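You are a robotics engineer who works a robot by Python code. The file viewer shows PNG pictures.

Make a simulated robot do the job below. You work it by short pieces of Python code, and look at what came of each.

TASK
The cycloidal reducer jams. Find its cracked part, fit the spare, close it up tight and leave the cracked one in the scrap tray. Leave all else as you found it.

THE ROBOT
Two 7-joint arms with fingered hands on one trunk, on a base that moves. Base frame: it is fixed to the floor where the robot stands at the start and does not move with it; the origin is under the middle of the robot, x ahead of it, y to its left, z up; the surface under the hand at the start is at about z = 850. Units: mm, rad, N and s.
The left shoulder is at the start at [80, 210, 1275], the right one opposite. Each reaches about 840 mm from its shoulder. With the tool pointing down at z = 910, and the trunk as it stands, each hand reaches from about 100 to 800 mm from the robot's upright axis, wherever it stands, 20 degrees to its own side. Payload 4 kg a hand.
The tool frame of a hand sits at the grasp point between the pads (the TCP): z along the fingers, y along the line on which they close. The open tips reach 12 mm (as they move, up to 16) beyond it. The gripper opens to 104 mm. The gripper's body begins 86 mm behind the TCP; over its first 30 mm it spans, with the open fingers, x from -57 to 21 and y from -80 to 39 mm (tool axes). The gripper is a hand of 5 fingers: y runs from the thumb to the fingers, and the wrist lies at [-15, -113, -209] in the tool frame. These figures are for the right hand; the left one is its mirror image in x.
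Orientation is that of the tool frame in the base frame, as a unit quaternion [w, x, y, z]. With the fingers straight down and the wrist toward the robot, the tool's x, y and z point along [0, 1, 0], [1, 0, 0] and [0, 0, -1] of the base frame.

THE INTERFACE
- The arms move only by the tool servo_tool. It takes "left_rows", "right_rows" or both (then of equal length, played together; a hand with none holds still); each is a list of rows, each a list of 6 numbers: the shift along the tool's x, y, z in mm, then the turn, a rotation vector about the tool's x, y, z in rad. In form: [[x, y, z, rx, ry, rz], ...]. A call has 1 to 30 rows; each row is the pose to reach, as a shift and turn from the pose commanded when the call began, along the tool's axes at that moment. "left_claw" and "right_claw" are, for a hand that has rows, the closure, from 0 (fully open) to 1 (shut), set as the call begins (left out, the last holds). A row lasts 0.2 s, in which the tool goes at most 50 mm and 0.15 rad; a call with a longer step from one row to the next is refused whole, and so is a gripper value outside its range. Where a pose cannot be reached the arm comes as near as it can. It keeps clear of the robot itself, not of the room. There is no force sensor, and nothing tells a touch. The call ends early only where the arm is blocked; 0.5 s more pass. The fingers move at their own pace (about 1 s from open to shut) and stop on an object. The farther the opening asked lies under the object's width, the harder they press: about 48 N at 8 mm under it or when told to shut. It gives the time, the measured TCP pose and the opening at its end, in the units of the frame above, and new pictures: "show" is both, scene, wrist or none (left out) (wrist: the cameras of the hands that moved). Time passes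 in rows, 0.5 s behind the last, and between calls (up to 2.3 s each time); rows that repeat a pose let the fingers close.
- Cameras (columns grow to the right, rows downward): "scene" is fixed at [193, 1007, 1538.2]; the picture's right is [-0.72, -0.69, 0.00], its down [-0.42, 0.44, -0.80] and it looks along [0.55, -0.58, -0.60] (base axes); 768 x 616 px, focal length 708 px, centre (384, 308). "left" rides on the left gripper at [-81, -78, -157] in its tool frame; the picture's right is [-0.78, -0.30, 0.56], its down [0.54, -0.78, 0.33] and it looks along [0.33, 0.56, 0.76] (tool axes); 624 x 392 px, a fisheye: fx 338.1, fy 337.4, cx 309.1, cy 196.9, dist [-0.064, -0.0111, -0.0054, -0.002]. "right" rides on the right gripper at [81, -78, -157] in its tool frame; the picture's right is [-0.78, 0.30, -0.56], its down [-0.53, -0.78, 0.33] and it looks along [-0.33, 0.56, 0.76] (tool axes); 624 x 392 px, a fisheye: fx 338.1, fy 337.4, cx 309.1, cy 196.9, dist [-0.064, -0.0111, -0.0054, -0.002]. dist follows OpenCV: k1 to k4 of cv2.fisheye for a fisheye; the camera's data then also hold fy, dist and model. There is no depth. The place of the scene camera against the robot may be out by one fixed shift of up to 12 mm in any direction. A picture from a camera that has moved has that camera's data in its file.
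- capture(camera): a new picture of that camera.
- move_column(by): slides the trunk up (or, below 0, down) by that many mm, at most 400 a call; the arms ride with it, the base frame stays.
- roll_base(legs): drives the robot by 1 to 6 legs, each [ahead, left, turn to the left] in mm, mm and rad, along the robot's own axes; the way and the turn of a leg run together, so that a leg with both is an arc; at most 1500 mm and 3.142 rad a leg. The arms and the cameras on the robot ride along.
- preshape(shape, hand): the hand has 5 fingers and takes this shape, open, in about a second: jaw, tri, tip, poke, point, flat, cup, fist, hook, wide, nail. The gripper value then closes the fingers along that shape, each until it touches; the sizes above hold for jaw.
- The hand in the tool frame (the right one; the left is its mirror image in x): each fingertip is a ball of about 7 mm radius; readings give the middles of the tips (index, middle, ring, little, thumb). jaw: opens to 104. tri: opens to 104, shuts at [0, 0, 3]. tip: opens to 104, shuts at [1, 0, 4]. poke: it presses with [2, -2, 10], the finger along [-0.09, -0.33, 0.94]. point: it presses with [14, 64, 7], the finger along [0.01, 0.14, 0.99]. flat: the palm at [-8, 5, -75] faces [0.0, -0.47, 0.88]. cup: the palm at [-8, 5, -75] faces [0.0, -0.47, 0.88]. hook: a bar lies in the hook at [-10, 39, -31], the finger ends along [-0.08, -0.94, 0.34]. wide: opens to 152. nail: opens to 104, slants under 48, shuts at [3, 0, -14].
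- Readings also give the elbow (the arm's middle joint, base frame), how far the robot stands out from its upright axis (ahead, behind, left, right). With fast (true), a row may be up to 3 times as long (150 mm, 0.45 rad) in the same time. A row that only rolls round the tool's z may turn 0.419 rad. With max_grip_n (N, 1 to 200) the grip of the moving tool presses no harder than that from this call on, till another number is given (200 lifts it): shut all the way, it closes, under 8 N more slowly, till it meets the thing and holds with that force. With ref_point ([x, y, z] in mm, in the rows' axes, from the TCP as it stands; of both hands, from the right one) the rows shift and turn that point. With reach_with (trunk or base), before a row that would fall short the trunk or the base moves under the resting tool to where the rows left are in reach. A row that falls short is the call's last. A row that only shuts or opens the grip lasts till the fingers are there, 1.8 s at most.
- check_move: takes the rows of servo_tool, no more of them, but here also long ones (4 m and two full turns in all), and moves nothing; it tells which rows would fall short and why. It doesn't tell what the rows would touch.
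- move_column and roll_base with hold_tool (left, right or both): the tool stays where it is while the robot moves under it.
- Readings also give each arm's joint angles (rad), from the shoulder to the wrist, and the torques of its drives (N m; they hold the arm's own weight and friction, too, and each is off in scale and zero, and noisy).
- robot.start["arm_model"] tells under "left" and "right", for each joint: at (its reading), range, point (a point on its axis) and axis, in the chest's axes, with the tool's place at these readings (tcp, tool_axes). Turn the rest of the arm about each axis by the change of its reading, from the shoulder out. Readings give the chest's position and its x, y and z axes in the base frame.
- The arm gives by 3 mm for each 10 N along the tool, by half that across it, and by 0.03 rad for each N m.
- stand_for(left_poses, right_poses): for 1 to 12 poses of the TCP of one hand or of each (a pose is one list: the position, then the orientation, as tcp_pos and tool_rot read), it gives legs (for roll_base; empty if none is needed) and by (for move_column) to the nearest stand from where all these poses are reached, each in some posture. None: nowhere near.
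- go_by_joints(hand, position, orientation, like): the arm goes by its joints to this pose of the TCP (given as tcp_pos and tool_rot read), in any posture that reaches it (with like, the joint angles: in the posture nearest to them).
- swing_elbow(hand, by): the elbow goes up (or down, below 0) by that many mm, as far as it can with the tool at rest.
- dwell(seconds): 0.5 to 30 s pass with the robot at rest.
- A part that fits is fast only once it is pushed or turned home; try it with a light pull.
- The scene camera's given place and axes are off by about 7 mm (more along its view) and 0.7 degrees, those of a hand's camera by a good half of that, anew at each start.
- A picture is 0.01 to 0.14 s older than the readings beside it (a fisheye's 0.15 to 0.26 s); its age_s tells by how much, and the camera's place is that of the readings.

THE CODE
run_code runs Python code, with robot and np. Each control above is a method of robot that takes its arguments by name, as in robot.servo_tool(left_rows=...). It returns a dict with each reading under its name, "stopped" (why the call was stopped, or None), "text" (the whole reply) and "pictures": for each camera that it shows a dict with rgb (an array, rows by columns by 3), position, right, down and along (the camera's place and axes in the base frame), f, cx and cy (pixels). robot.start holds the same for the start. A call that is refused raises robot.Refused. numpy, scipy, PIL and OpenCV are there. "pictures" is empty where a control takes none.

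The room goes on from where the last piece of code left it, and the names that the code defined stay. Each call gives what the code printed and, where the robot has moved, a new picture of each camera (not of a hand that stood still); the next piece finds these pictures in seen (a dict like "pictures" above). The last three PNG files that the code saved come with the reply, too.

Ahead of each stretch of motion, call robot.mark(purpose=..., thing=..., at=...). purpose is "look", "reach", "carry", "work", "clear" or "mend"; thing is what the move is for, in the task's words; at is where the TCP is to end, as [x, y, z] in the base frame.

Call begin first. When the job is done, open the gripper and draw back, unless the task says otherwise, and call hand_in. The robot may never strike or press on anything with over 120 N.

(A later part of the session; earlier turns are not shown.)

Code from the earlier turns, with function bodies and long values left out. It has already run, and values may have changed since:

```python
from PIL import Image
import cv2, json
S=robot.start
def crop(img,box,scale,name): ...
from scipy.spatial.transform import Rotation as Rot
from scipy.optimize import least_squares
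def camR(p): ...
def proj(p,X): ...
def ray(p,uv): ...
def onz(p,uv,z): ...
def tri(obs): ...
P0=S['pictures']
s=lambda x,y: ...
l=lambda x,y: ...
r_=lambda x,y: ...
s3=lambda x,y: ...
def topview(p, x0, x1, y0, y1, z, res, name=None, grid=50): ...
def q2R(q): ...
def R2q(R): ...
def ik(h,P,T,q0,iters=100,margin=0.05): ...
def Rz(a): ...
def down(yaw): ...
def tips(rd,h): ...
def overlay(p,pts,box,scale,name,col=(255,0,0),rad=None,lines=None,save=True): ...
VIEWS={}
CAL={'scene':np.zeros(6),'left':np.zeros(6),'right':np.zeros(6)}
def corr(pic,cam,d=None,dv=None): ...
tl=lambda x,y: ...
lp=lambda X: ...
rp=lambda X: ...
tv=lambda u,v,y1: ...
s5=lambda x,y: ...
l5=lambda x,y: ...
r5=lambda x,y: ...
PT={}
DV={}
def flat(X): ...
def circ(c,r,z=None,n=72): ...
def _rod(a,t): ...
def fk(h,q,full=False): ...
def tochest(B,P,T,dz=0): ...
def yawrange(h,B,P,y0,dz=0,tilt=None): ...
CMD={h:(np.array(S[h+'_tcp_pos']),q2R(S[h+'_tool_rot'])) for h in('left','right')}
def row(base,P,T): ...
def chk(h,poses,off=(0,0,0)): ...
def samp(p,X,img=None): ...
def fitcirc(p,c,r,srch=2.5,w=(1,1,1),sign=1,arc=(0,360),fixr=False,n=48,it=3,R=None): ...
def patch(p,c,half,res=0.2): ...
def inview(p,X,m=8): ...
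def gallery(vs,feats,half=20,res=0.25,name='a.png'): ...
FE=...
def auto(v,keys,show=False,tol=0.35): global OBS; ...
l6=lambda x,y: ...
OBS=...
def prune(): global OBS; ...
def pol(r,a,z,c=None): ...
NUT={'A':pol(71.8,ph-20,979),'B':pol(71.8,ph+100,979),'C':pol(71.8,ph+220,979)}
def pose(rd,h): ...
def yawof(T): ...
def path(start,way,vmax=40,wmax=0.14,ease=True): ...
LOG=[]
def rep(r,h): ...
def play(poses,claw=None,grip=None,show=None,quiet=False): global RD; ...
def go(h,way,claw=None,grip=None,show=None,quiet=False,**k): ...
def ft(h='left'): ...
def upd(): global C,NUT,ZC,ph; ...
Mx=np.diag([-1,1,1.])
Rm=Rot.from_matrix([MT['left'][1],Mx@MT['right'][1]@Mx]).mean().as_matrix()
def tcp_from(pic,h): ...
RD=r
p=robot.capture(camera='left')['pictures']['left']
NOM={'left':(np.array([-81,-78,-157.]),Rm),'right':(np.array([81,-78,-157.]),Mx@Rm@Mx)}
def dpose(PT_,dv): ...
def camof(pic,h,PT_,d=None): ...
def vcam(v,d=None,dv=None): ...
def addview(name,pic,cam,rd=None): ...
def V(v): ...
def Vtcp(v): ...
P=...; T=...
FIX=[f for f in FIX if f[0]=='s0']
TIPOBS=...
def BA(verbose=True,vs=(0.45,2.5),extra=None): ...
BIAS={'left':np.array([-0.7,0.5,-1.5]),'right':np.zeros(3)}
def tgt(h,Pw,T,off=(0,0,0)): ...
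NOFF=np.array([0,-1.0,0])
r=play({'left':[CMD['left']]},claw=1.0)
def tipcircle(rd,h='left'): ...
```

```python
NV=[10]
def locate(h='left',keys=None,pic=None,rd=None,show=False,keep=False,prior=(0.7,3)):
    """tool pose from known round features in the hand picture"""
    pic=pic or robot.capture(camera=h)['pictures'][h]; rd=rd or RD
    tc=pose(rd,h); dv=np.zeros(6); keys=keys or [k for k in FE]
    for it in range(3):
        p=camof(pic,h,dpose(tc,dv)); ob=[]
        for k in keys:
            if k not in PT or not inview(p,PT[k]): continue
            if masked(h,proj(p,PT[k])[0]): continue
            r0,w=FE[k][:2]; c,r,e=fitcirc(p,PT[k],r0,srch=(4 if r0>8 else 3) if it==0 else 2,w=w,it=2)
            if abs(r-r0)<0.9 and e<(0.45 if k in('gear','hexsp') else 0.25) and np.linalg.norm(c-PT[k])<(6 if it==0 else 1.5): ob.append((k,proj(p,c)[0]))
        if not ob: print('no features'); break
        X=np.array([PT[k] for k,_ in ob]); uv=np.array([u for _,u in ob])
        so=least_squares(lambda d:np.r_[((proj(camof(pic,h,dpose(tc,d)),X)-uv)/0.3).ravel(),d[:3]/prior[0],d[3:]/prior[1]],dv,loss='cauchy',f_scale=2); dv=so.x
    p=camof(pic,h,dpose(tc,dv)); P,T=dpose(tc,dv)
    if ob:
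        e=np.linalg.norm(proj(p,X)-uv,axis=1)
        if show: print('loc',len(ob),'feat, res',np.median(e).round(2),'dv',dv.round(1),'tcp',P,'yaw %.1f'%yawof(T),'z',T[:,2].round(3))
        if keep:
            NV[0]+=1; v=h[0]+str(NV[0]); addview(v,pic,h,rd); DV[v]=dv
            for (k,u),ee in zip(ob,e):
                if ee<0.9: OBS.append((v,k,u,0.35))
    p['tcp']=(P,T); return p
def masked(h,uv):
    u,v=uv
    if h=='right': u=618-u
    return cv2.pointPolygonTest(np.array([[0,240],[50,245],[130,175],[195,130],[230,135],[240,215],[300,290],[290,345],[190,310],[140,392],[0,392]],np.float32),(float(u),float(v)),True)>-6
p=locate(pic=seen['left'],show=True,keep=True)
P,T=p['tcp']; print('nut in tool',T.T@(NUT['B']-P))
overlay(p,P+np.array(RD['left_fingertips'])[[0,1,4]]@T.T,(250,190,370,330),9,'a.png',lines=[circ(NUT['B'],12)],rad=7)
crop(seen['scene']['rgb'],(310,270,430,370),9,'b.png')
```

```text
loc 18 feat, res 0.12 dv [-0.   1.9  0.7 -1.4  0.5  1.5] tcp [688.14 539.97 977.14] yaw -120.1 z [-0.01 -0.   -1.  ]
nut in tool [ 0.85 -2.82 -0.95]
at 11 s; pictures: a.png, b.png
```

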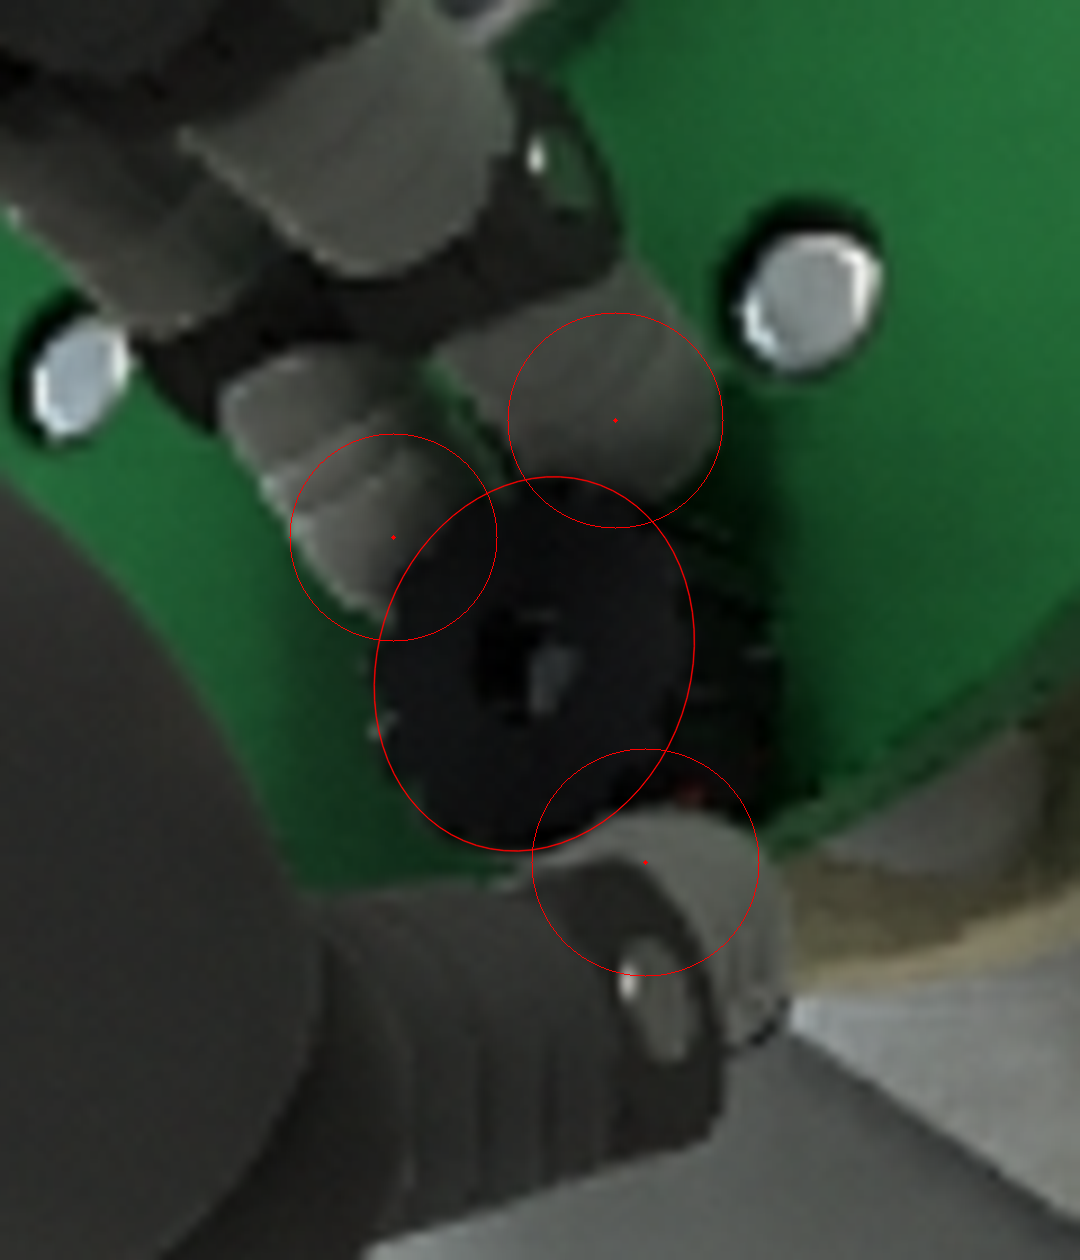

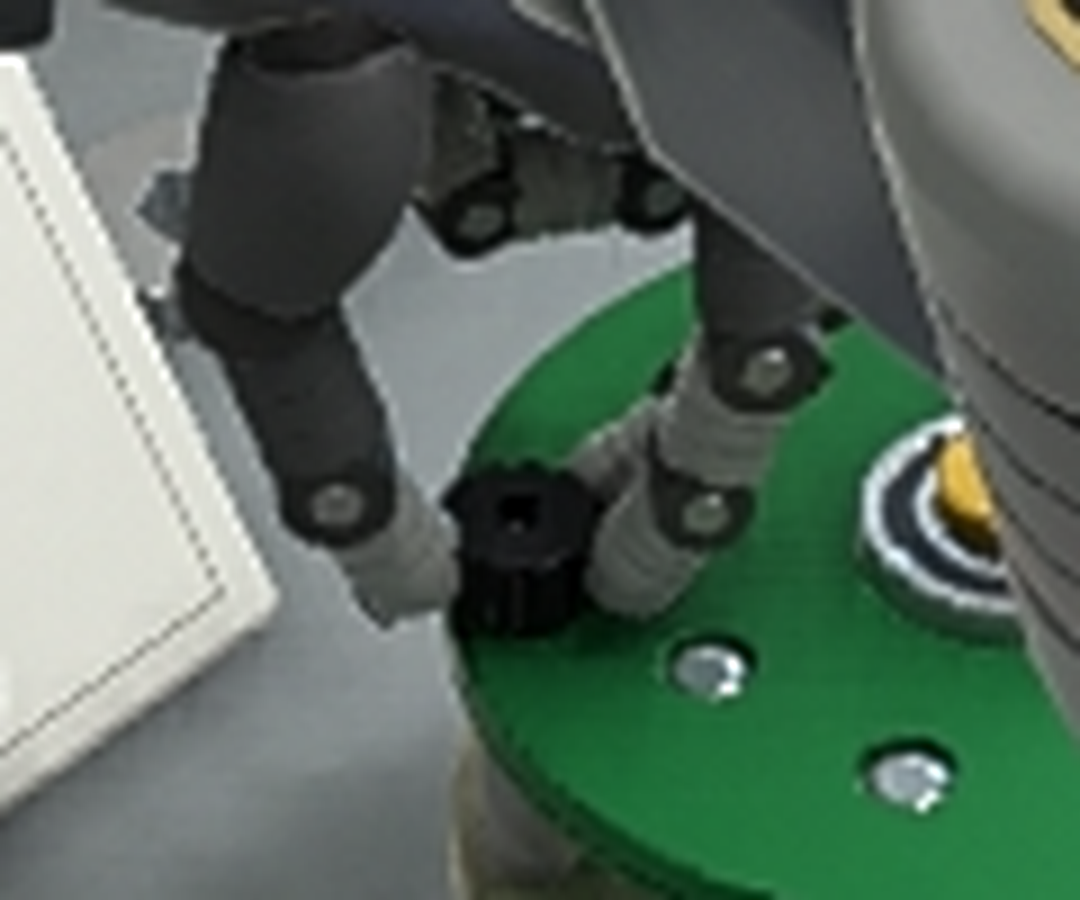

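```python
NOFF=np.array([1.0,-2.2,0])
def twist(h,y1,dz=0,off=None,step=0.14,axis=None,y0=None):
    off=NOFF if off is None else np.array(off,float)
    P,T=CMD[h]; y0=YAW[h] if y0 is None else y0; a0=P+T@off; a1=a0.copy() if axis is None else np.r_[axis[:2],a0[2]]
    n=int(np.ceil(abs(np.radians(y1-y0))/step+1)); st=np.ones(n); st[0]=st[-1]=0.5; fs=np.cumsum(st)/st.sum()
    YAW[h]=y1
    return [(a0+(a1-a0)*f+[0,0,dz*f]-down(y0+(y1-y0)*f)@off,down(y0+(y1-y0)*f)) for f in fs]
YAW={'left':-120,'right':0}
robot.mark(purpose='work',thing='unscrew cover nut B',at=list(NUT['B']))
r=play({'left':twist('left',60,1.0,axis=NUT['B']-[-0.5,0.3,0])}); ft(); print(tipcircle(r))
p=locate(show=True,keep=True); P,T=p['tcp']; print('nut in tool',T.T@(NUT['B']-P))
overlay(p,P+np.array(RD['left_fingertips'])[[0,1,4]]@T.T,(250,190,370,330),9,'a.png',lines=[circ(NUT['B'],12)],rad=7)
```

```text
t16.6 left tcp[694.4 542.4 978. ] yaw60.1 err[ 1.64 -0.69 -0.06] rot(mrad)[ -0. -16.   2.] w9.6 elbow[ 387.  623. 1108.] stopped:None
[[-8.5, 8.9, 3.0], [9.8, 12.4, 3.4], [25.3, -4.3, -65.7], [36.8, -5.2, -69.3], [-2.4, -15.8, 2.1]] q [1.304, 0.986, -1.545, 1.97, 0.356, -1.785, 1.489] tau [0.88, 14.24, 3.25, 3.99, -1.04, -1.17, -0.24]
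(array([ 2.95, -1.38]), np.float64(15.384662728010735))
loc 6 feat, res 0.34 dv [-0.3 -0.8  0.3 -0.8  0.7  5.6] tcp [694.22 541.58 977.68] yaw 59.8 z [ 0.02  0.   -1.  ]
nut in tool [ 3.59 -1.62 -0.45]
at 17 s; pictures: scene, left, a.png
```

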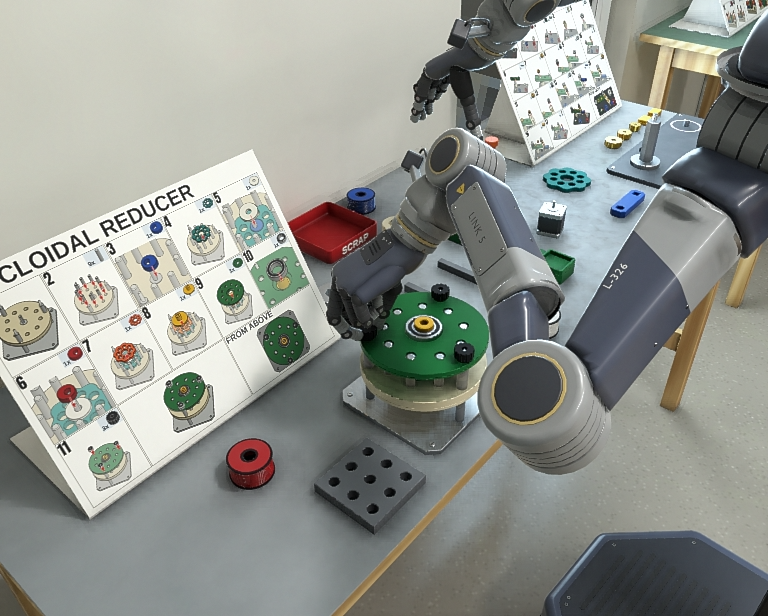

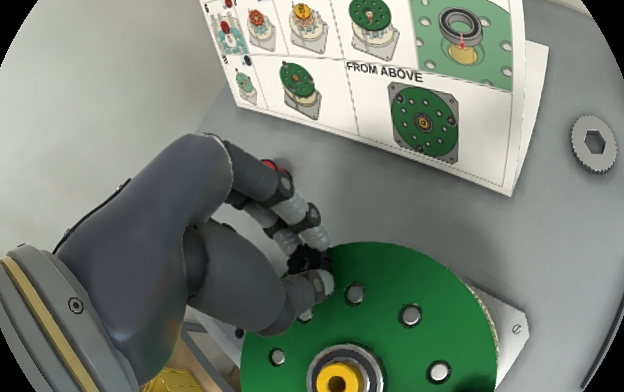

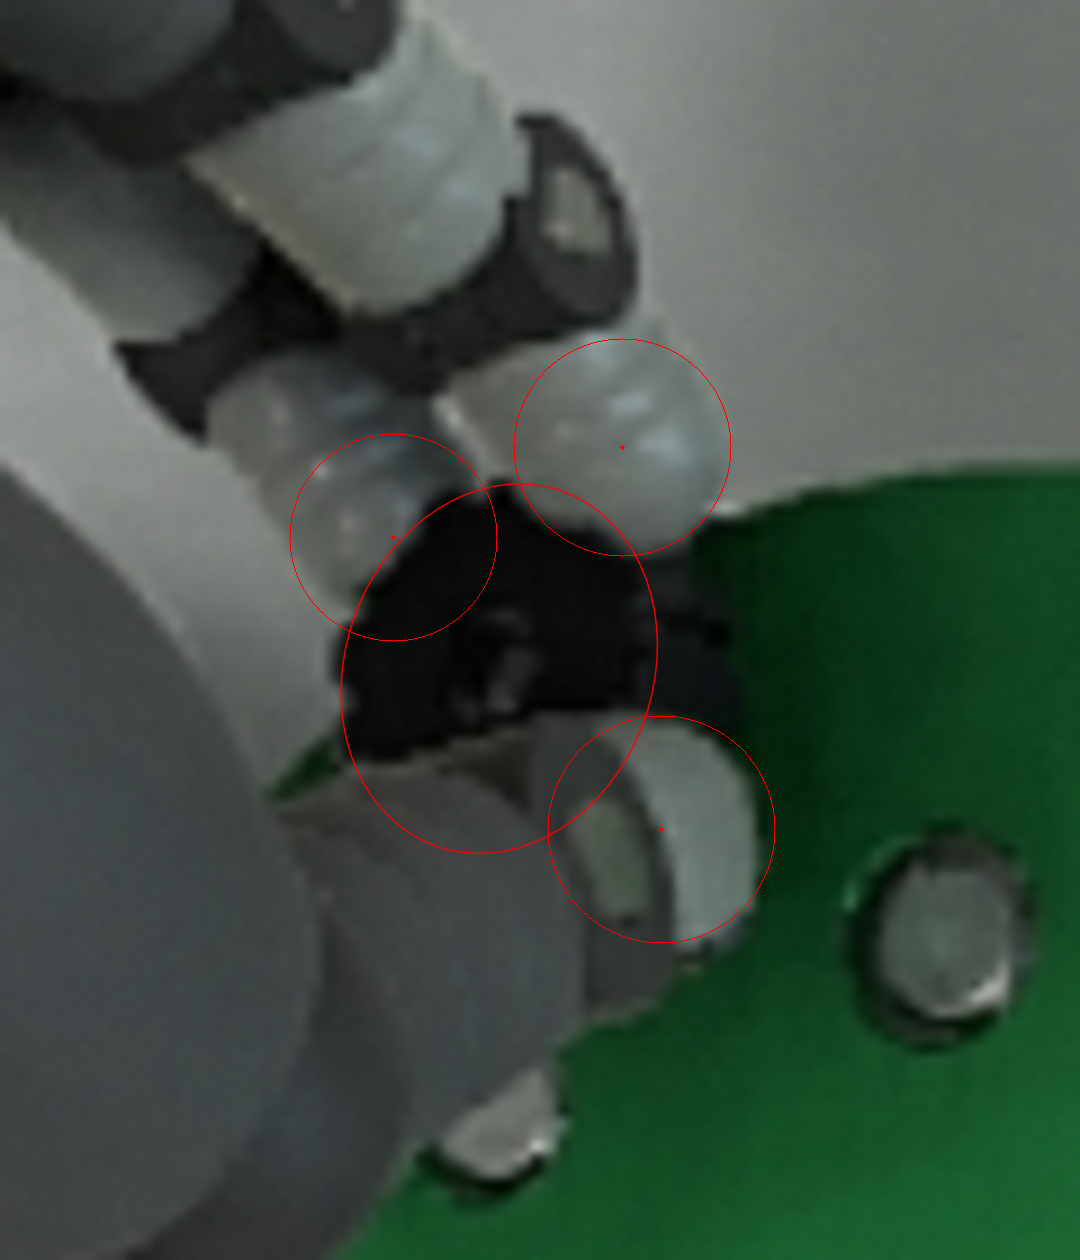

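```python
def windback(h,y1,Pn,claw=0.6,step=0.36,off=None):
    """open, roll back about the tool's z, settle on the nut's axis"""
    off=NOFF if off is None else np.array(off,float)
    P,T=CMD[h]; y0=YAW[h]
    n=int(np.ceil(abs(np.radians(y1-y0))/step+1)); st=np.ones(n); st[0]=st[-1]=0.5; fs=np.cumsum(st)/st.sum()
    Pm=np.array([Pn[0],Pn[1],P[2]])
    ps=[(P,T),(P,T),(Pm,T)]+[(Pm,down(y0+(y1-y0)*f)) for f in fs]+[(np.array(Pn)-down(y1)@off,down(y1))]
    YAW[h]=y1
    return play({h:ps},claw=claw)
r=windback('left',-120,NUT['B']+[0.6,0,-0.5]); ft()
p=locate(show=True,keep=True); P,T=p['tcp']; print('nut in tool',T.T@(NUT['B']-P))
g=dict(p); g['rgb']=(255*(p['rgb']/255.)**0.5).astype(np.uint8)
overlay(g,None,(250,200,370,320),9,'a.png',lines=[circ(NUT['B'],12)])
sc_=corr(robot.capture(camera='scene')['pictures']['scene'],'scene')
a=overlay(sc_,None,(345,305,395,355),12,'',lines=[circ(NUT['B'],12)],save=False); b=overlay(V('s0'),None,(345,305,395,355),12,'',lines=[circ(NUT['B'],12)],save=False)
Image.fromarray(np.hstack([b,a])).save('b.png')
```

```text
t20.7 left tcp[686.7 540.8 978.8] yaw-120.1 err[-2.23  0.22  1.24] rot(mrad)[-1.  4. -2.] w42.5 elbow[ 455.  649. 1220.] stopped:None
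[[-8.6, 27.6, 4.0], [9.7, 27.7, 4.6], [25.3, -7.3, -54.8], [36.9, -7.6, -62.4], [-0.5, -28.8, 2.8]] q [1.098, 1.381, -1.593, 1.094, 1.976, -1.787, -2.058] tau [-0.05, 19.32, 3.12, 1.4, 0.93, -0.23, 0.1]
loc 19 feat, res 0.13 dv [ 0.4  0.2  0.2 -3.8 -1.3  1.4] tcp [686.99 540.43 978.56] yaw -120.2 z [-0.01 -0.   -1.  ]
nut in tool [ 2.08 -3.02  0.47]
at 21 s; pictures: scene, left, a.png, b.png
```

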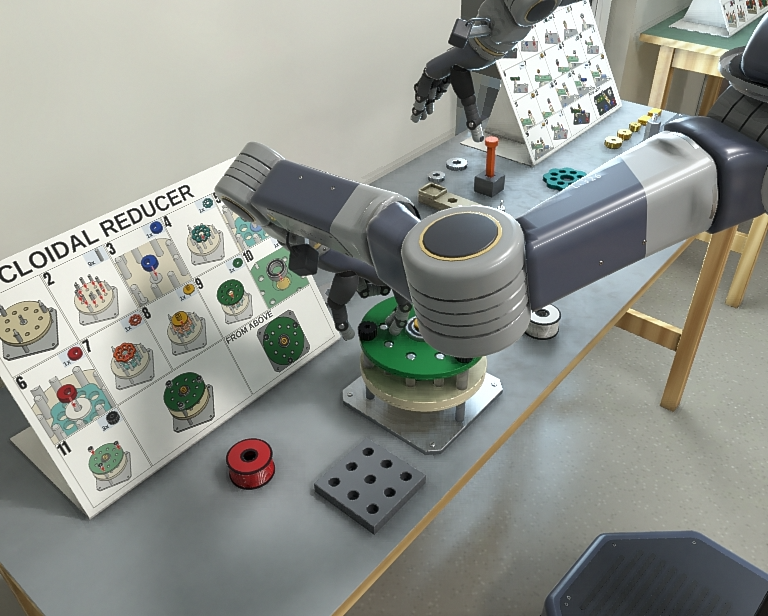

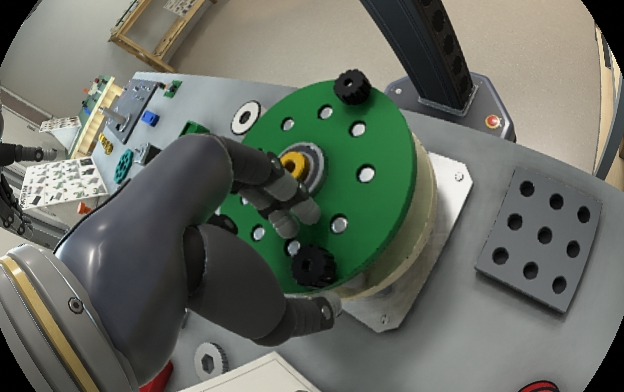

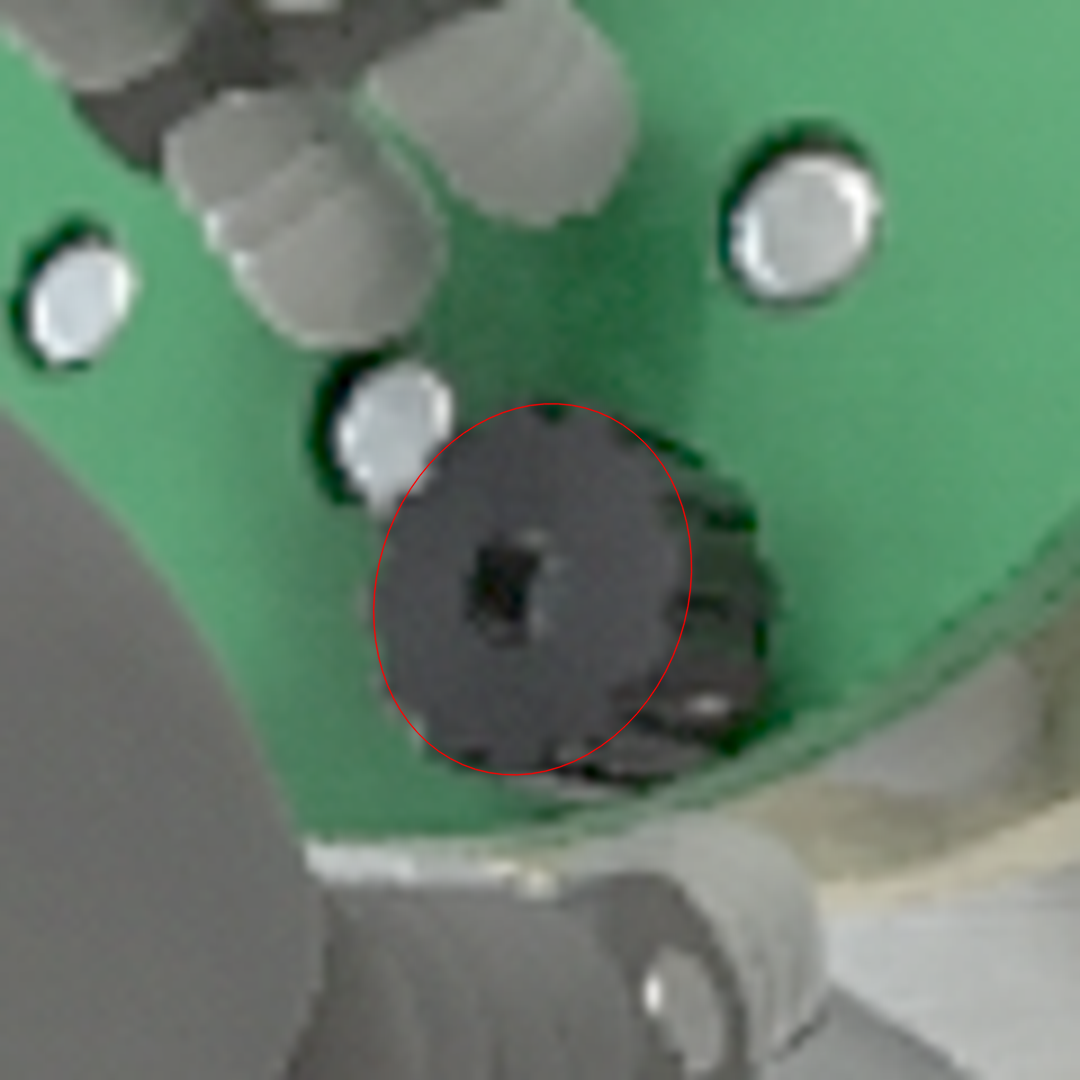

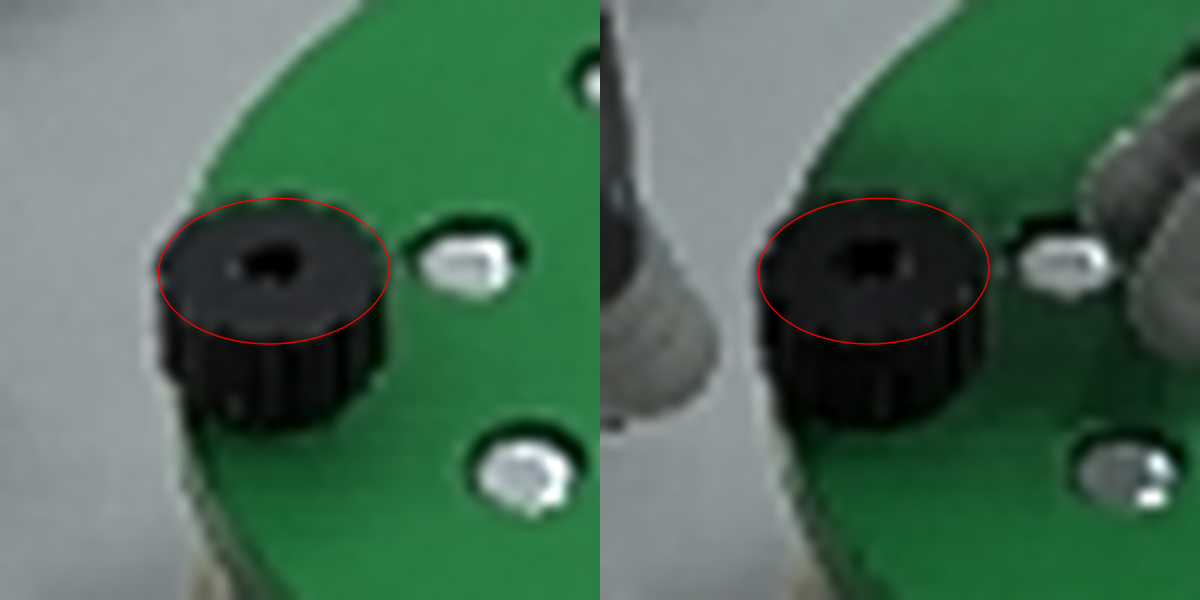

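```python
def roll(h,y1,step=0.25,off=None,claw=None,grip=None,pre=0,show=None):
    """pure roll about the tool's z through the point off"""
    global RD
    off=NOFF if off is None else np.array(off,float)
    P,T=CMD[h]; y0=YAW[h]; a=np.radians(y1-y0)
    n=int(np.ceil(abs(a)/step+1)); st=np.ones(n); st[0]=st[-1]=0.5; fs=np.cumsum(st)/st.sum()
    rows=[[0,0,0,0,0,0.]]*pre+[[0,0,0,0,0,float(-a*f)] for f in fs]
    kw={h+'_rows':rows,'ref_point':[float(x) for x in off]}
    if claw is not None: kw[h+'_claw']=claw
    if grip is not None: kw['max_grip_n']=grip
    r=robot.servo_tool(**kw); RD=r
    T2=T@Rot.from_rotvec([0,0,-a]).as_matrix(); CMD[h]=(P+T@off-T2@off,T2); YAW[h]=y1; LOG.append((h,CMD[h],r))
    if r['stopped']: print(r['text']); raise RuntimeError('stopped')
    rep(r,h); return r
print(chk('left',[(CMD['left'][0],down(y)) for y in(-100,-50,0,50,100,110,50,0,-50,-100,-150,-155)]))
NOFF=np.array([1.5,-2.0,0])
play({'left':[(NUT['B']+[1.0,0,-1.0]-down(-120)@NOFF,down(-120))]*3},claw=1.0,grip=25); ft()
roll('left',100); ft()
roll('left',-140,step=0.36,claw=0.62,pre=2); ft()
def nutrise(k):
    sc_=corr(robot.capture(camera='scene')['pictures']['scene'],'scene'); u,v=proj(sc_,NUT[k])[0]; box=(int(u)-25,int(v)-28,int(u)+25,int(v)+22)
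    a=overlay(sc_,None,box,12,'',lines=[circ(NUT[k],12)],save=False); b=overlay(V('s0'),None,box,12,'',lines=[circ(NUT[k],12)],save=False)
    Image.fromarray(np.hstack([b,a])).save('b.png')
    p=locate(show=True,keep=True); P,T=p['tcp']; print('nut in tool',T.T@(NUT[k]-P))
    g=dict(p); g['rgb']=(255*(p['rgb']/255.)**0.5).astype(np.uint8)
    overlay(g,None,(250,200,370,320),7,'a.png',lines=[circ(NUT[k],12)]); return p
p=nutrise('B')
```

```text
left hand would fall short: row 5, 6, 7 (row 5: joint 6, 7 at its end (1 is at the shoulder); short by 1.0 mm and 1.169 rad; another posture of the arm reaches the last pose; with reach_with the robot looks for a place from which the rows are in reach)
left fingertips at the last pose, as now bent (base frame): [[659.0, 536.0, 975.0], [666.0, 520.0, 975.0], [705.0, 520.0, 1034.0], [711.0, 510.0, 1041.0], [714.0, 552.0, 976.0]]
t22.9 left tcp[687.2 541.2 979. ] yaw-119.9 err[-1.8   0.2   1.94] rot(mrad)[-1.  4.  2.] w13.2 elbow[ 455.  649. 1220.] stopped:None
[[-8.6, 9.4, 3.6], [7.6, 12.6, 3.9], [24.0, -7.7, -62.2], [36.0, -7.7, -68.4], [0.2, -20.2, 3.6]] q [1.096, 1.381, -1.592, 1.093, 1.976, -1.785, -2.056] tau [-0.3, 19.63, 3.09, 1.67, 1.15, -0.28, 0.02]
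t26.8 left tcp[693.4 545.3 980.3] yaw100.1 err[0.97 1.08 3.24] rot(mrad)[  5. -10.   2.] w11.1 elbow[ 475.  637. 1197.] stopped:None
[[-9.9, 7.2, 3.4], [10.8, 11.1, 3.6], [25.4, -3.5, -65.1], [37.6, -6.2, -70.2], [-5.2, -17.0, 2.1]] q [1.016, 1.302, -1.648, 1.7, 0.843, -2.009, 2.358] tau [-0.46, 13.27, 1.96, 2.47, 0.99, -1.05, -0.35]
t31.5 left tcp[687.  543.  978.2] yaw-140.2 err[-1.8   1.15  1.14] rot(mrad)[-0.  4. -4.] w40.6 elbow[ 490.  640. 1254.] stopped:None
[[-9.5, 26.4, 4.7], [9.4, 26.9, 3.9], [24.6, -6.8, -56.1], [36.8, -8.1, -62.1], [0.0, -28.4, 2.7]] q [0.977, 1.484, -1.77, 1.033, 2.037, -1.833, -2.377] tau [-0.38, 21.25, 2.96, 0.68, 0.87, -0.55, 0.08]
loc 15 feat, res 0.17 dv [ 1.7  1.1 -0.5 -3.1  0.8 -4.2] tcp [687.27 541.02 978.72] yaw -140.0 z [-0.01 -0.   -1.  ]
nut in tool [ 1.21 -2.94  0.64]
at 32 s; pictures: scene, left, b.png, a.png
```

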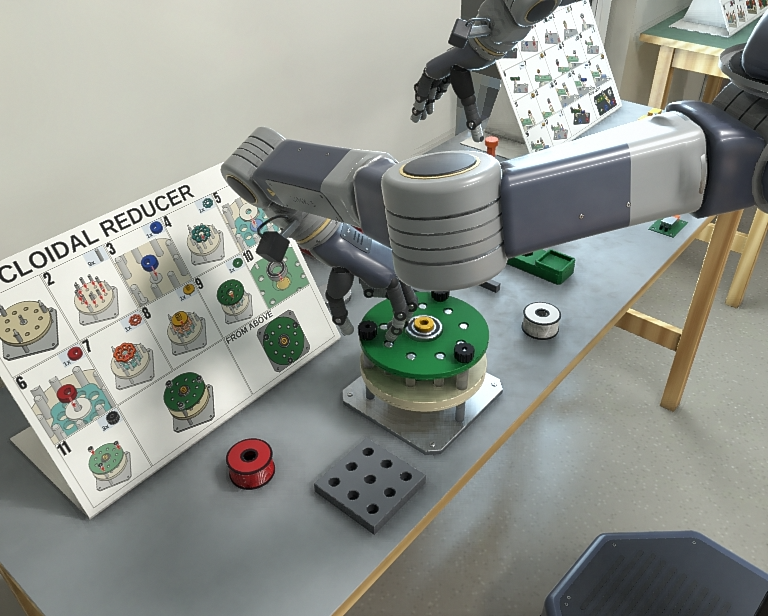

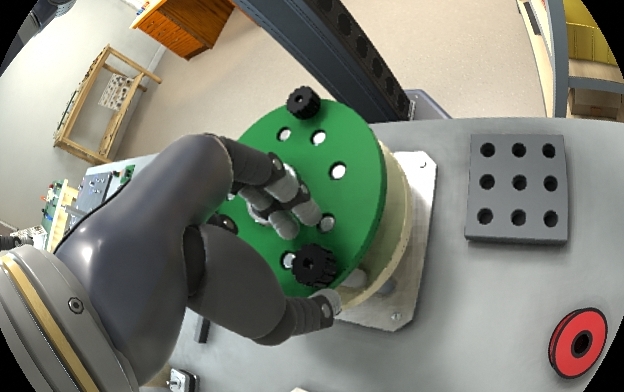

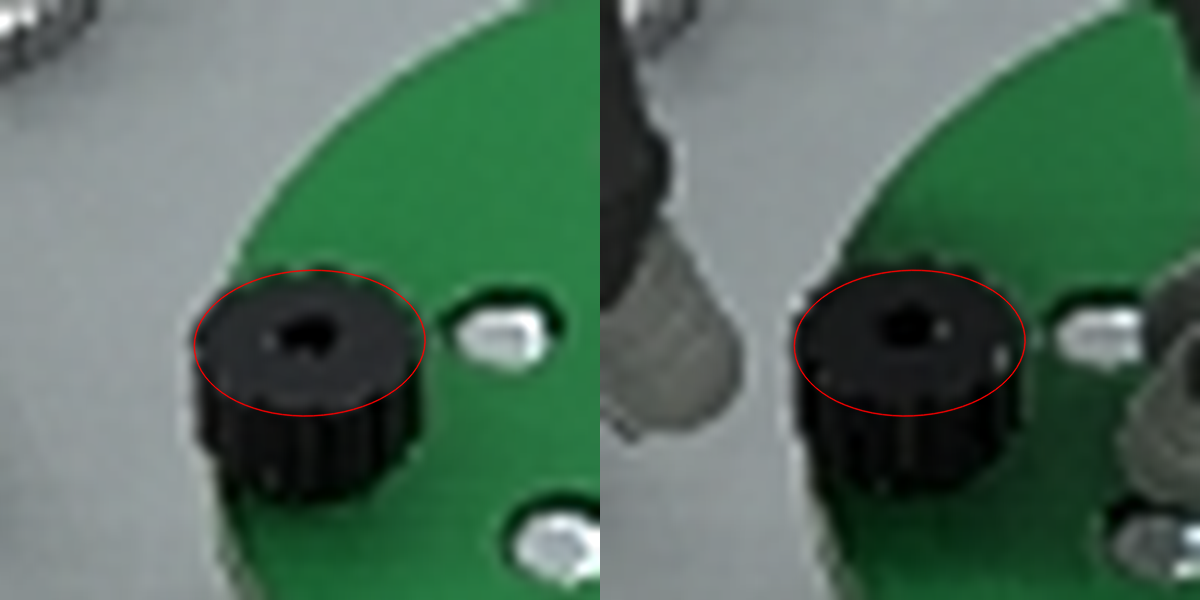

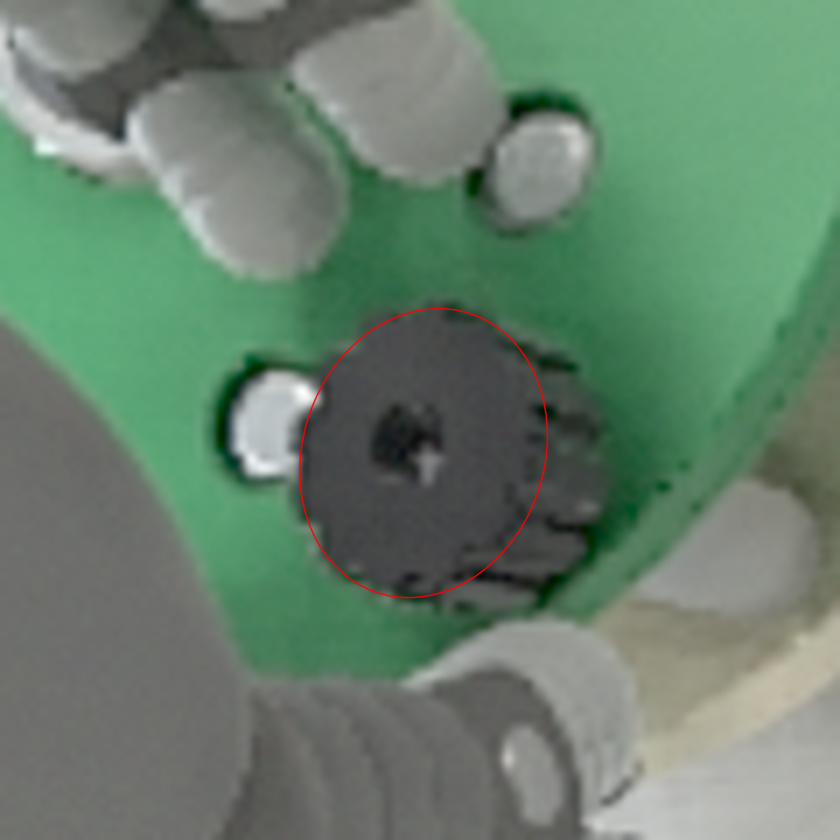

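```python
def jac(h,rd):
    p,t,pts,axs=fk(h,rd[h+'_joint angles'],True); return np.r_[np.cross(axs,p-pts).T/1000,axs.T]
def dforce(h,r0,r1):
    d=np.array(r1[h+'_joint torques'])-np.array(r0[h+'_joint torques']); J=jac(h,r1)
    w=1/np.array([.4,.45,.3,.3,.1,.1,.08]); return np.linalg.lstsq(J[:3].T*w[:,None],d*w,rcond=None)[0]
def stroke(y1,grip=25,step=0.25):
    play({'left':[CMD['left']]},claw=1.0,grip=grip,quiet=True)
    return roll('left',y1,step=step)
def pull(dz=4):
    r0=RD; P,T=CMD['left']; r=play({'left':[(P+[0,0,dz/2],T),(P+[0,0,dz],T)]},quiet=True)
    d=np.array(r['left_tcp_pos'])-r0['left_tcp_pos']; print('pull',dz,'moved',d,'force',dforce('left',r0,r)); return d[2]
def back(y1,Pn,claw=0.62,step=0.36):
    """open, settle on the nut's axis and roll back"""
    global RD
    h='left'; P,T=CMD[h]; a=np.radians(y1-YAW[h]); off=NOFF
    sh=T.T@(np.array(Pn)-(P+T@off))
    n=int(np.ceil(abs(a)/step+1)); st=np.ones(n); st[0]=st[-1]=0.5; fs=np.cumsum(st)/st.sum()
    rows=[[0,0,0,0,0,0.],[*map(float,sh),0,0,0.]]+[[*map(float,sh),0,0,float(-a*f)] for f in fs]
    r=robot.servo_tool(left_rows=rows,left_claw=claw,ref_point=[float(x) for x in off]); RD=r
    T2=T@Rot.from_rotvec([0,0,-a]).as_matrix(); CMD[h]=(np.array(Pn)-T2@off,T2); YAW[h]=y1; LOG.append((h,CMD[h],r))
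    if r['stopped']: print(r['text']); raise RuntimeError('stopped')
    rep(r,h); return r
stroke(90); ft(); pull(5); ft()
p=nutrise('B')
```

```text
t37.7 left tcp[695.3 544.  980.6] yaw89.9 err[2.5  0.01 3.54] rot(mrad)[  6. -16.  -2.] w11.4 elbow[ 459.  645. 1187.] stopped:None
[[-7.5, 8.3, 3.5], [8.9, 14.1, 4.0], [24.9, -4.6, -64.6], [37.7, -5.8, -69.1], [-0.1, -18.2, 3.4]] q [1.07, 1.271, -1.648, 1.782, 0.731, -1.963, 2.196] tau [-0.02, 13.92, 1.86, 2.44, 1.23, -1.47, -0.35]
pull 5 moved [0.6 0.6 0.5] force [ 1.53 -0.17  8.08]
[[-7.5, 8.3, 3.5], [8.9, 14.1, 4.0], [24.9, -4.6, -64.6], [37.7, -5.8, -69.1], [-0.1, -18.2, 3.4]] q [1.063, 1.318, -1.684, 1.782, 0.787, -1.934, 2.232] tau [-0.26, 17.61, 3.34, 3.25, 0.22, -1.57, -0.28]
loc 8 feat, res 0.21 dv [ 1.5 -1.3  0.6 -3.9  0.1 -0.1] tcp [694.37 543.25 980.47] yaw 90.0 z [ 0.01  0.01 -1.  ]
nut in tool [ 4.1  -1.29  2.34]
at 38 s; pictures: scene, left, b.png, a.png
```

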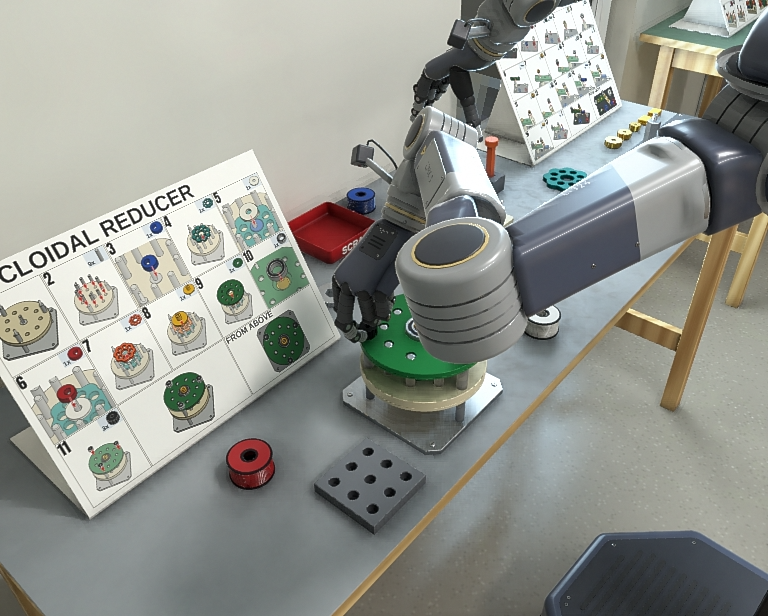

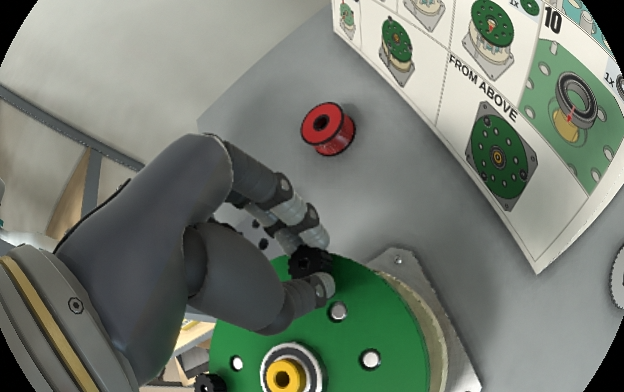

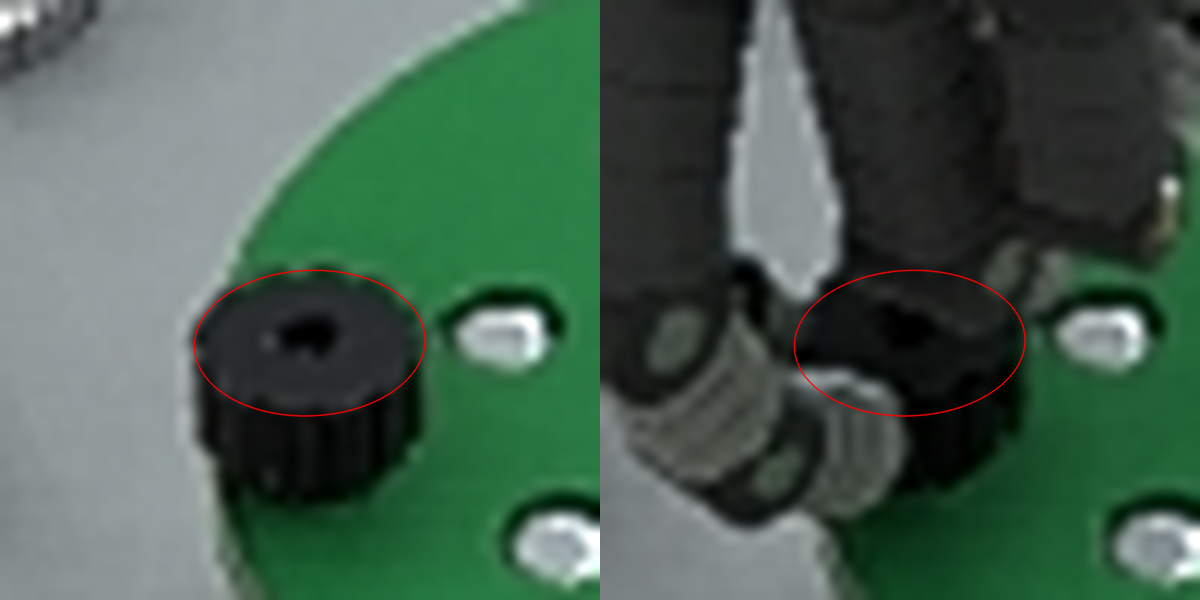

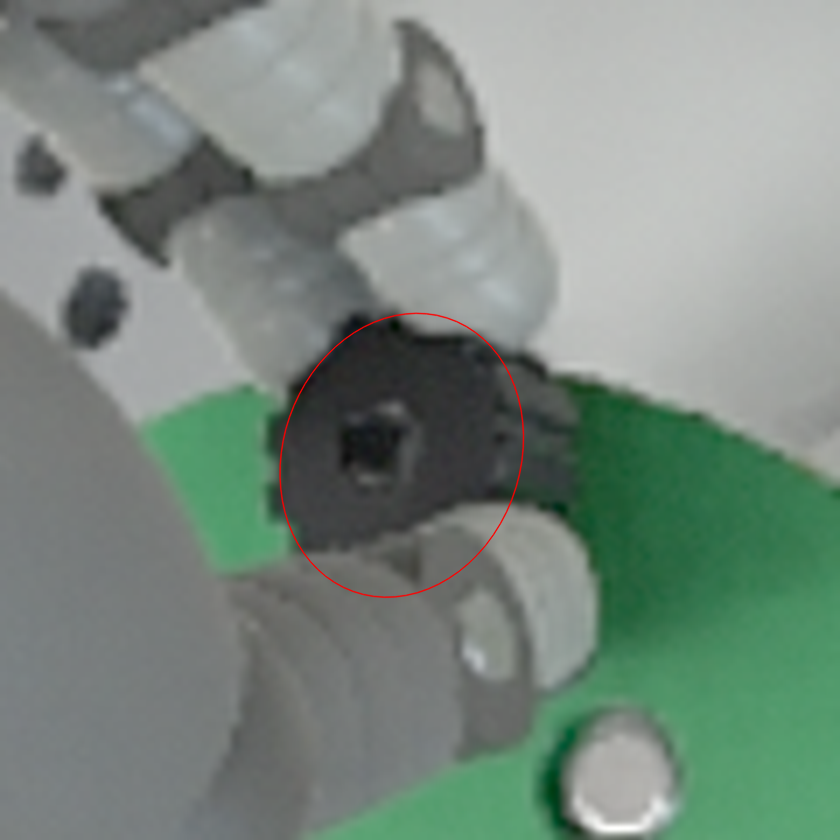

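```python
NOFF=np.array([2.3,-1.8,0]); turns={'B':(180+220+230)/360}
def cycle(k,zc,y0=-140,y1=90,test=True):
    back(y0,np.r_[NUT[k][:2]+[0.5,-0.3],zc])
    roll('left',y1,claw=1.0,grip=25,pre=1); turns[k]+=(y1-y0)/360
    return pull(5) if test else 0
for i in range(3):
    d=cycle('B',NUT['B'][2]-3+turns['B']); print('turns',turns['B'])
    if d>3: break
p=nutrise('B')
```

```text
t43.3 left tcp[685.4 542.6 979.4] yaw-140.0 err[-2.54  0.31  2.59] rot(mrad)[-1. -2.  1.] w40.6 elbow[ 488.  640. 1253.] stopped:None
t48.8 left tcp[697.5 543.9 978.9] yaw89.8 err[4.4  0.41 2.09] rot(mrad)[ -2. -14.  -4.] w12.1 elbow[ 468.  650. 1234.] stopped:None
pull 5 moved [-1.3  0.2  1.6] force [1.79 0.22 9.59]
turns 2.388888888888889
t54.7 left tcp[686.5 540.8 979. ] yaw-140.1 err[-1.44 -1.49  1.55] rot(mrad)[-2. -4. -1.] w40.9 elbow[ 487.  641. 1259.] stopped:None
t60.7 left tcp[698.4 546.7 980.5] yaw89.9 err[5.3  3.21 3.05] rot(mrad)[  6. -14.  -2.] w7.3 elbow[ 461.  643. 1191.] stopped:None
pull 5 moved [-1.6 -0.6  0.9] force [ 0.65 -2.92  7.99]
turns 3.0277777777777777
t66.3 left tcp[686.1 541.7 979.9] yaw-140.0 err[-1.84 -0.59  1.81] rot(mrad)[-2.  1.  1.] w42.1 elbow[ 489.  644. 1258.] stopped:None
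t72.4 left tcp[694.6 544.8 981.8] yaw90.0 err[1.5  1.31 3.71] rot(mrad)[  2. -14.  -0.] w8.8 elbow[ 461.  644. 1194.] stopped:None
pull 5 moved [ 3.2 -1.3  2. ] force [-0.8  -0.45  9.15]
turns 3.6666666666666665
loc 8 feat, res 0.33 dv [ 1.7 -0.7  1.  -0.1 -4.4 -3.6] tcp [696.06 542.82 982.83] yaw 90.1 z [ 0.01  0.   -1.  ]
nut in tool [ 5.82 -0.83  4.69]
at 73 s; pictures: scene, b.png, a.png
```

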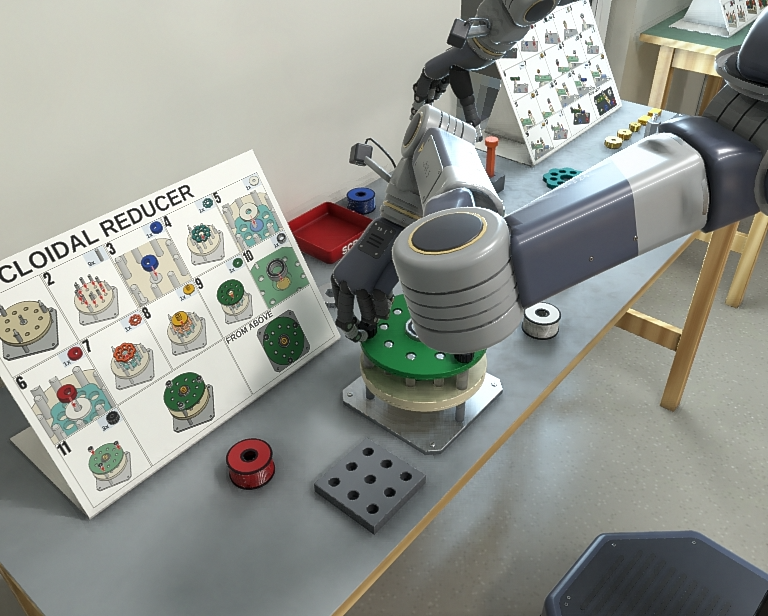

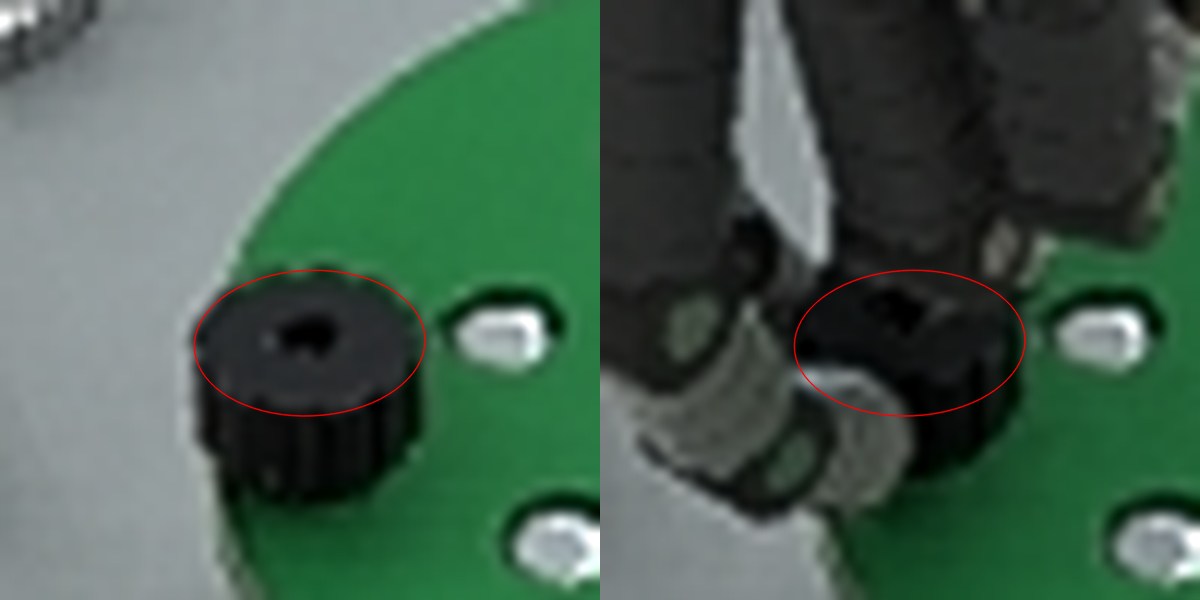

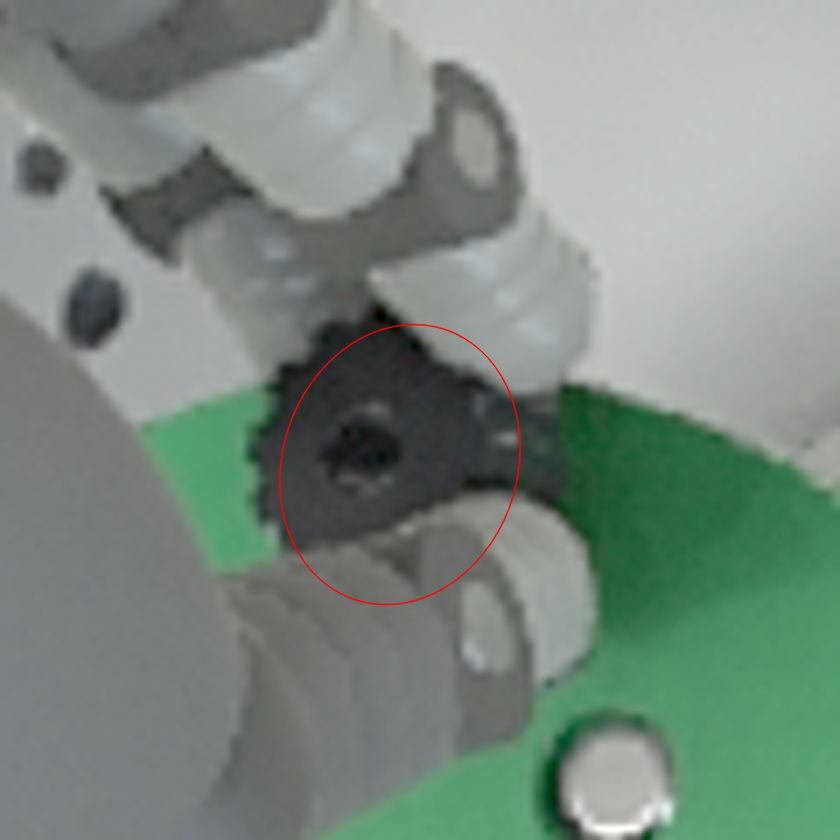

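```python
NOFF=np.array([1.0,-2.0,0])
def rollrows(a,step,lead):
    n=int(np.ceil(abs(a)/step+1)); st=np.ones(n); st[0]=st[-1]=0.5
    st=np.r_[np.full(lead,0.03),st]; return np.cumsum(st)/st.sum()*a
def swing(y1,Pn=None,claw=None,grip=None,step=0.3,lead=3,quiet=False,dz=0):
    global RD
    h='left'; P,T=CMD[h]; a=np.radians(y1-YAW[h]); off=NOFF
    Pn=P+T@off if Pn is None else np.array(Pn,float)
    sh=T.T@(Pn-(P+T@off)); an=rollrows(a,step,lead)
    rows=[[*map(float,sh*min(1,(i+1)/lead if i else 0.1)),0,0,float(-x)] for i,x in enumerate(an)]
    kw=dict(left_rows=rows,ref_point=[float(x) for x in off])
    if claw is not None: kw['left_claw']=claw
    if grip is not None: kw['max_grip_n']=grip
    r=robot.servo_tool(**kw); RD=r
    T2=T@Rot.from_rotvec([0,0,-a]).as_matrix(); CMD[h]=(Pn-T2@off,T2); YAW[h]=y1; LOG.append((h,CMD[h],r))
    if r['stopped']: print(r['text']); raise RuntimeError('stopped')
    if not quiet: rep(r,h)
    return r
def cycle(k,zc,y0=-140,y1=90,test=True,grip=14):
    swing(y0,np.r_[NUT[k][:2]+[0.5,0],zc],claw=0.63,step=0.38,lead=2,quiet=True)
    swing(y1,claw=1.0,grip=grip); turns[k]+=(y1-y0)/360
    return pull(5) if test else 0
for i in range(3):
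    d=cycle('B',NUT['B'][2]-4+turns['B']); print('turns',turns['B'],tipcircle(RD))
    if d>3: break
p=nutrise('B')
```

```text
t81.3 left tcp[692.3 543.9 979.5] yaw89.9 err[ 0.5  -0.09  1.77] rot(mrad)[ -4. -10.  -2.] w13.3 elbow[ 469.  648. 1241.] stopped:None
pull 5 moved [1.6 0.2 2.9] force [1.69 0.77 2.51]
turns 4.305555555555555 (array([ 2.86, -2.54]), np.float64(16.973435189824485))
t90.8 left tcp[692.9 544.9 980.5] yaw90.0 err[1.1  0.91 2.13] rot(mrad)[ -2. -12.  -0.] w11.8 elbow[ 460.  646. 1197.] stopped:None
pull 5 moved [0.  0.  4.3] force [0.63 0.16 3.28]
turns 4.944444444444445 (array([ 2.49, -2.83]), np.float64(16.64090784242641))
loc 8 feat, res 0.22 dv [ 0.1 -0.9  1.1 -5.5  0.1 -0.4] tcp [692.82 543.95 983.67] yaw 90.0 z [ 0.01 -0.   -1.  ]
nut in tool [ 2.59 -1.96  5.57]
at 92 s; pictures: scene, left, b.png, a.png
```

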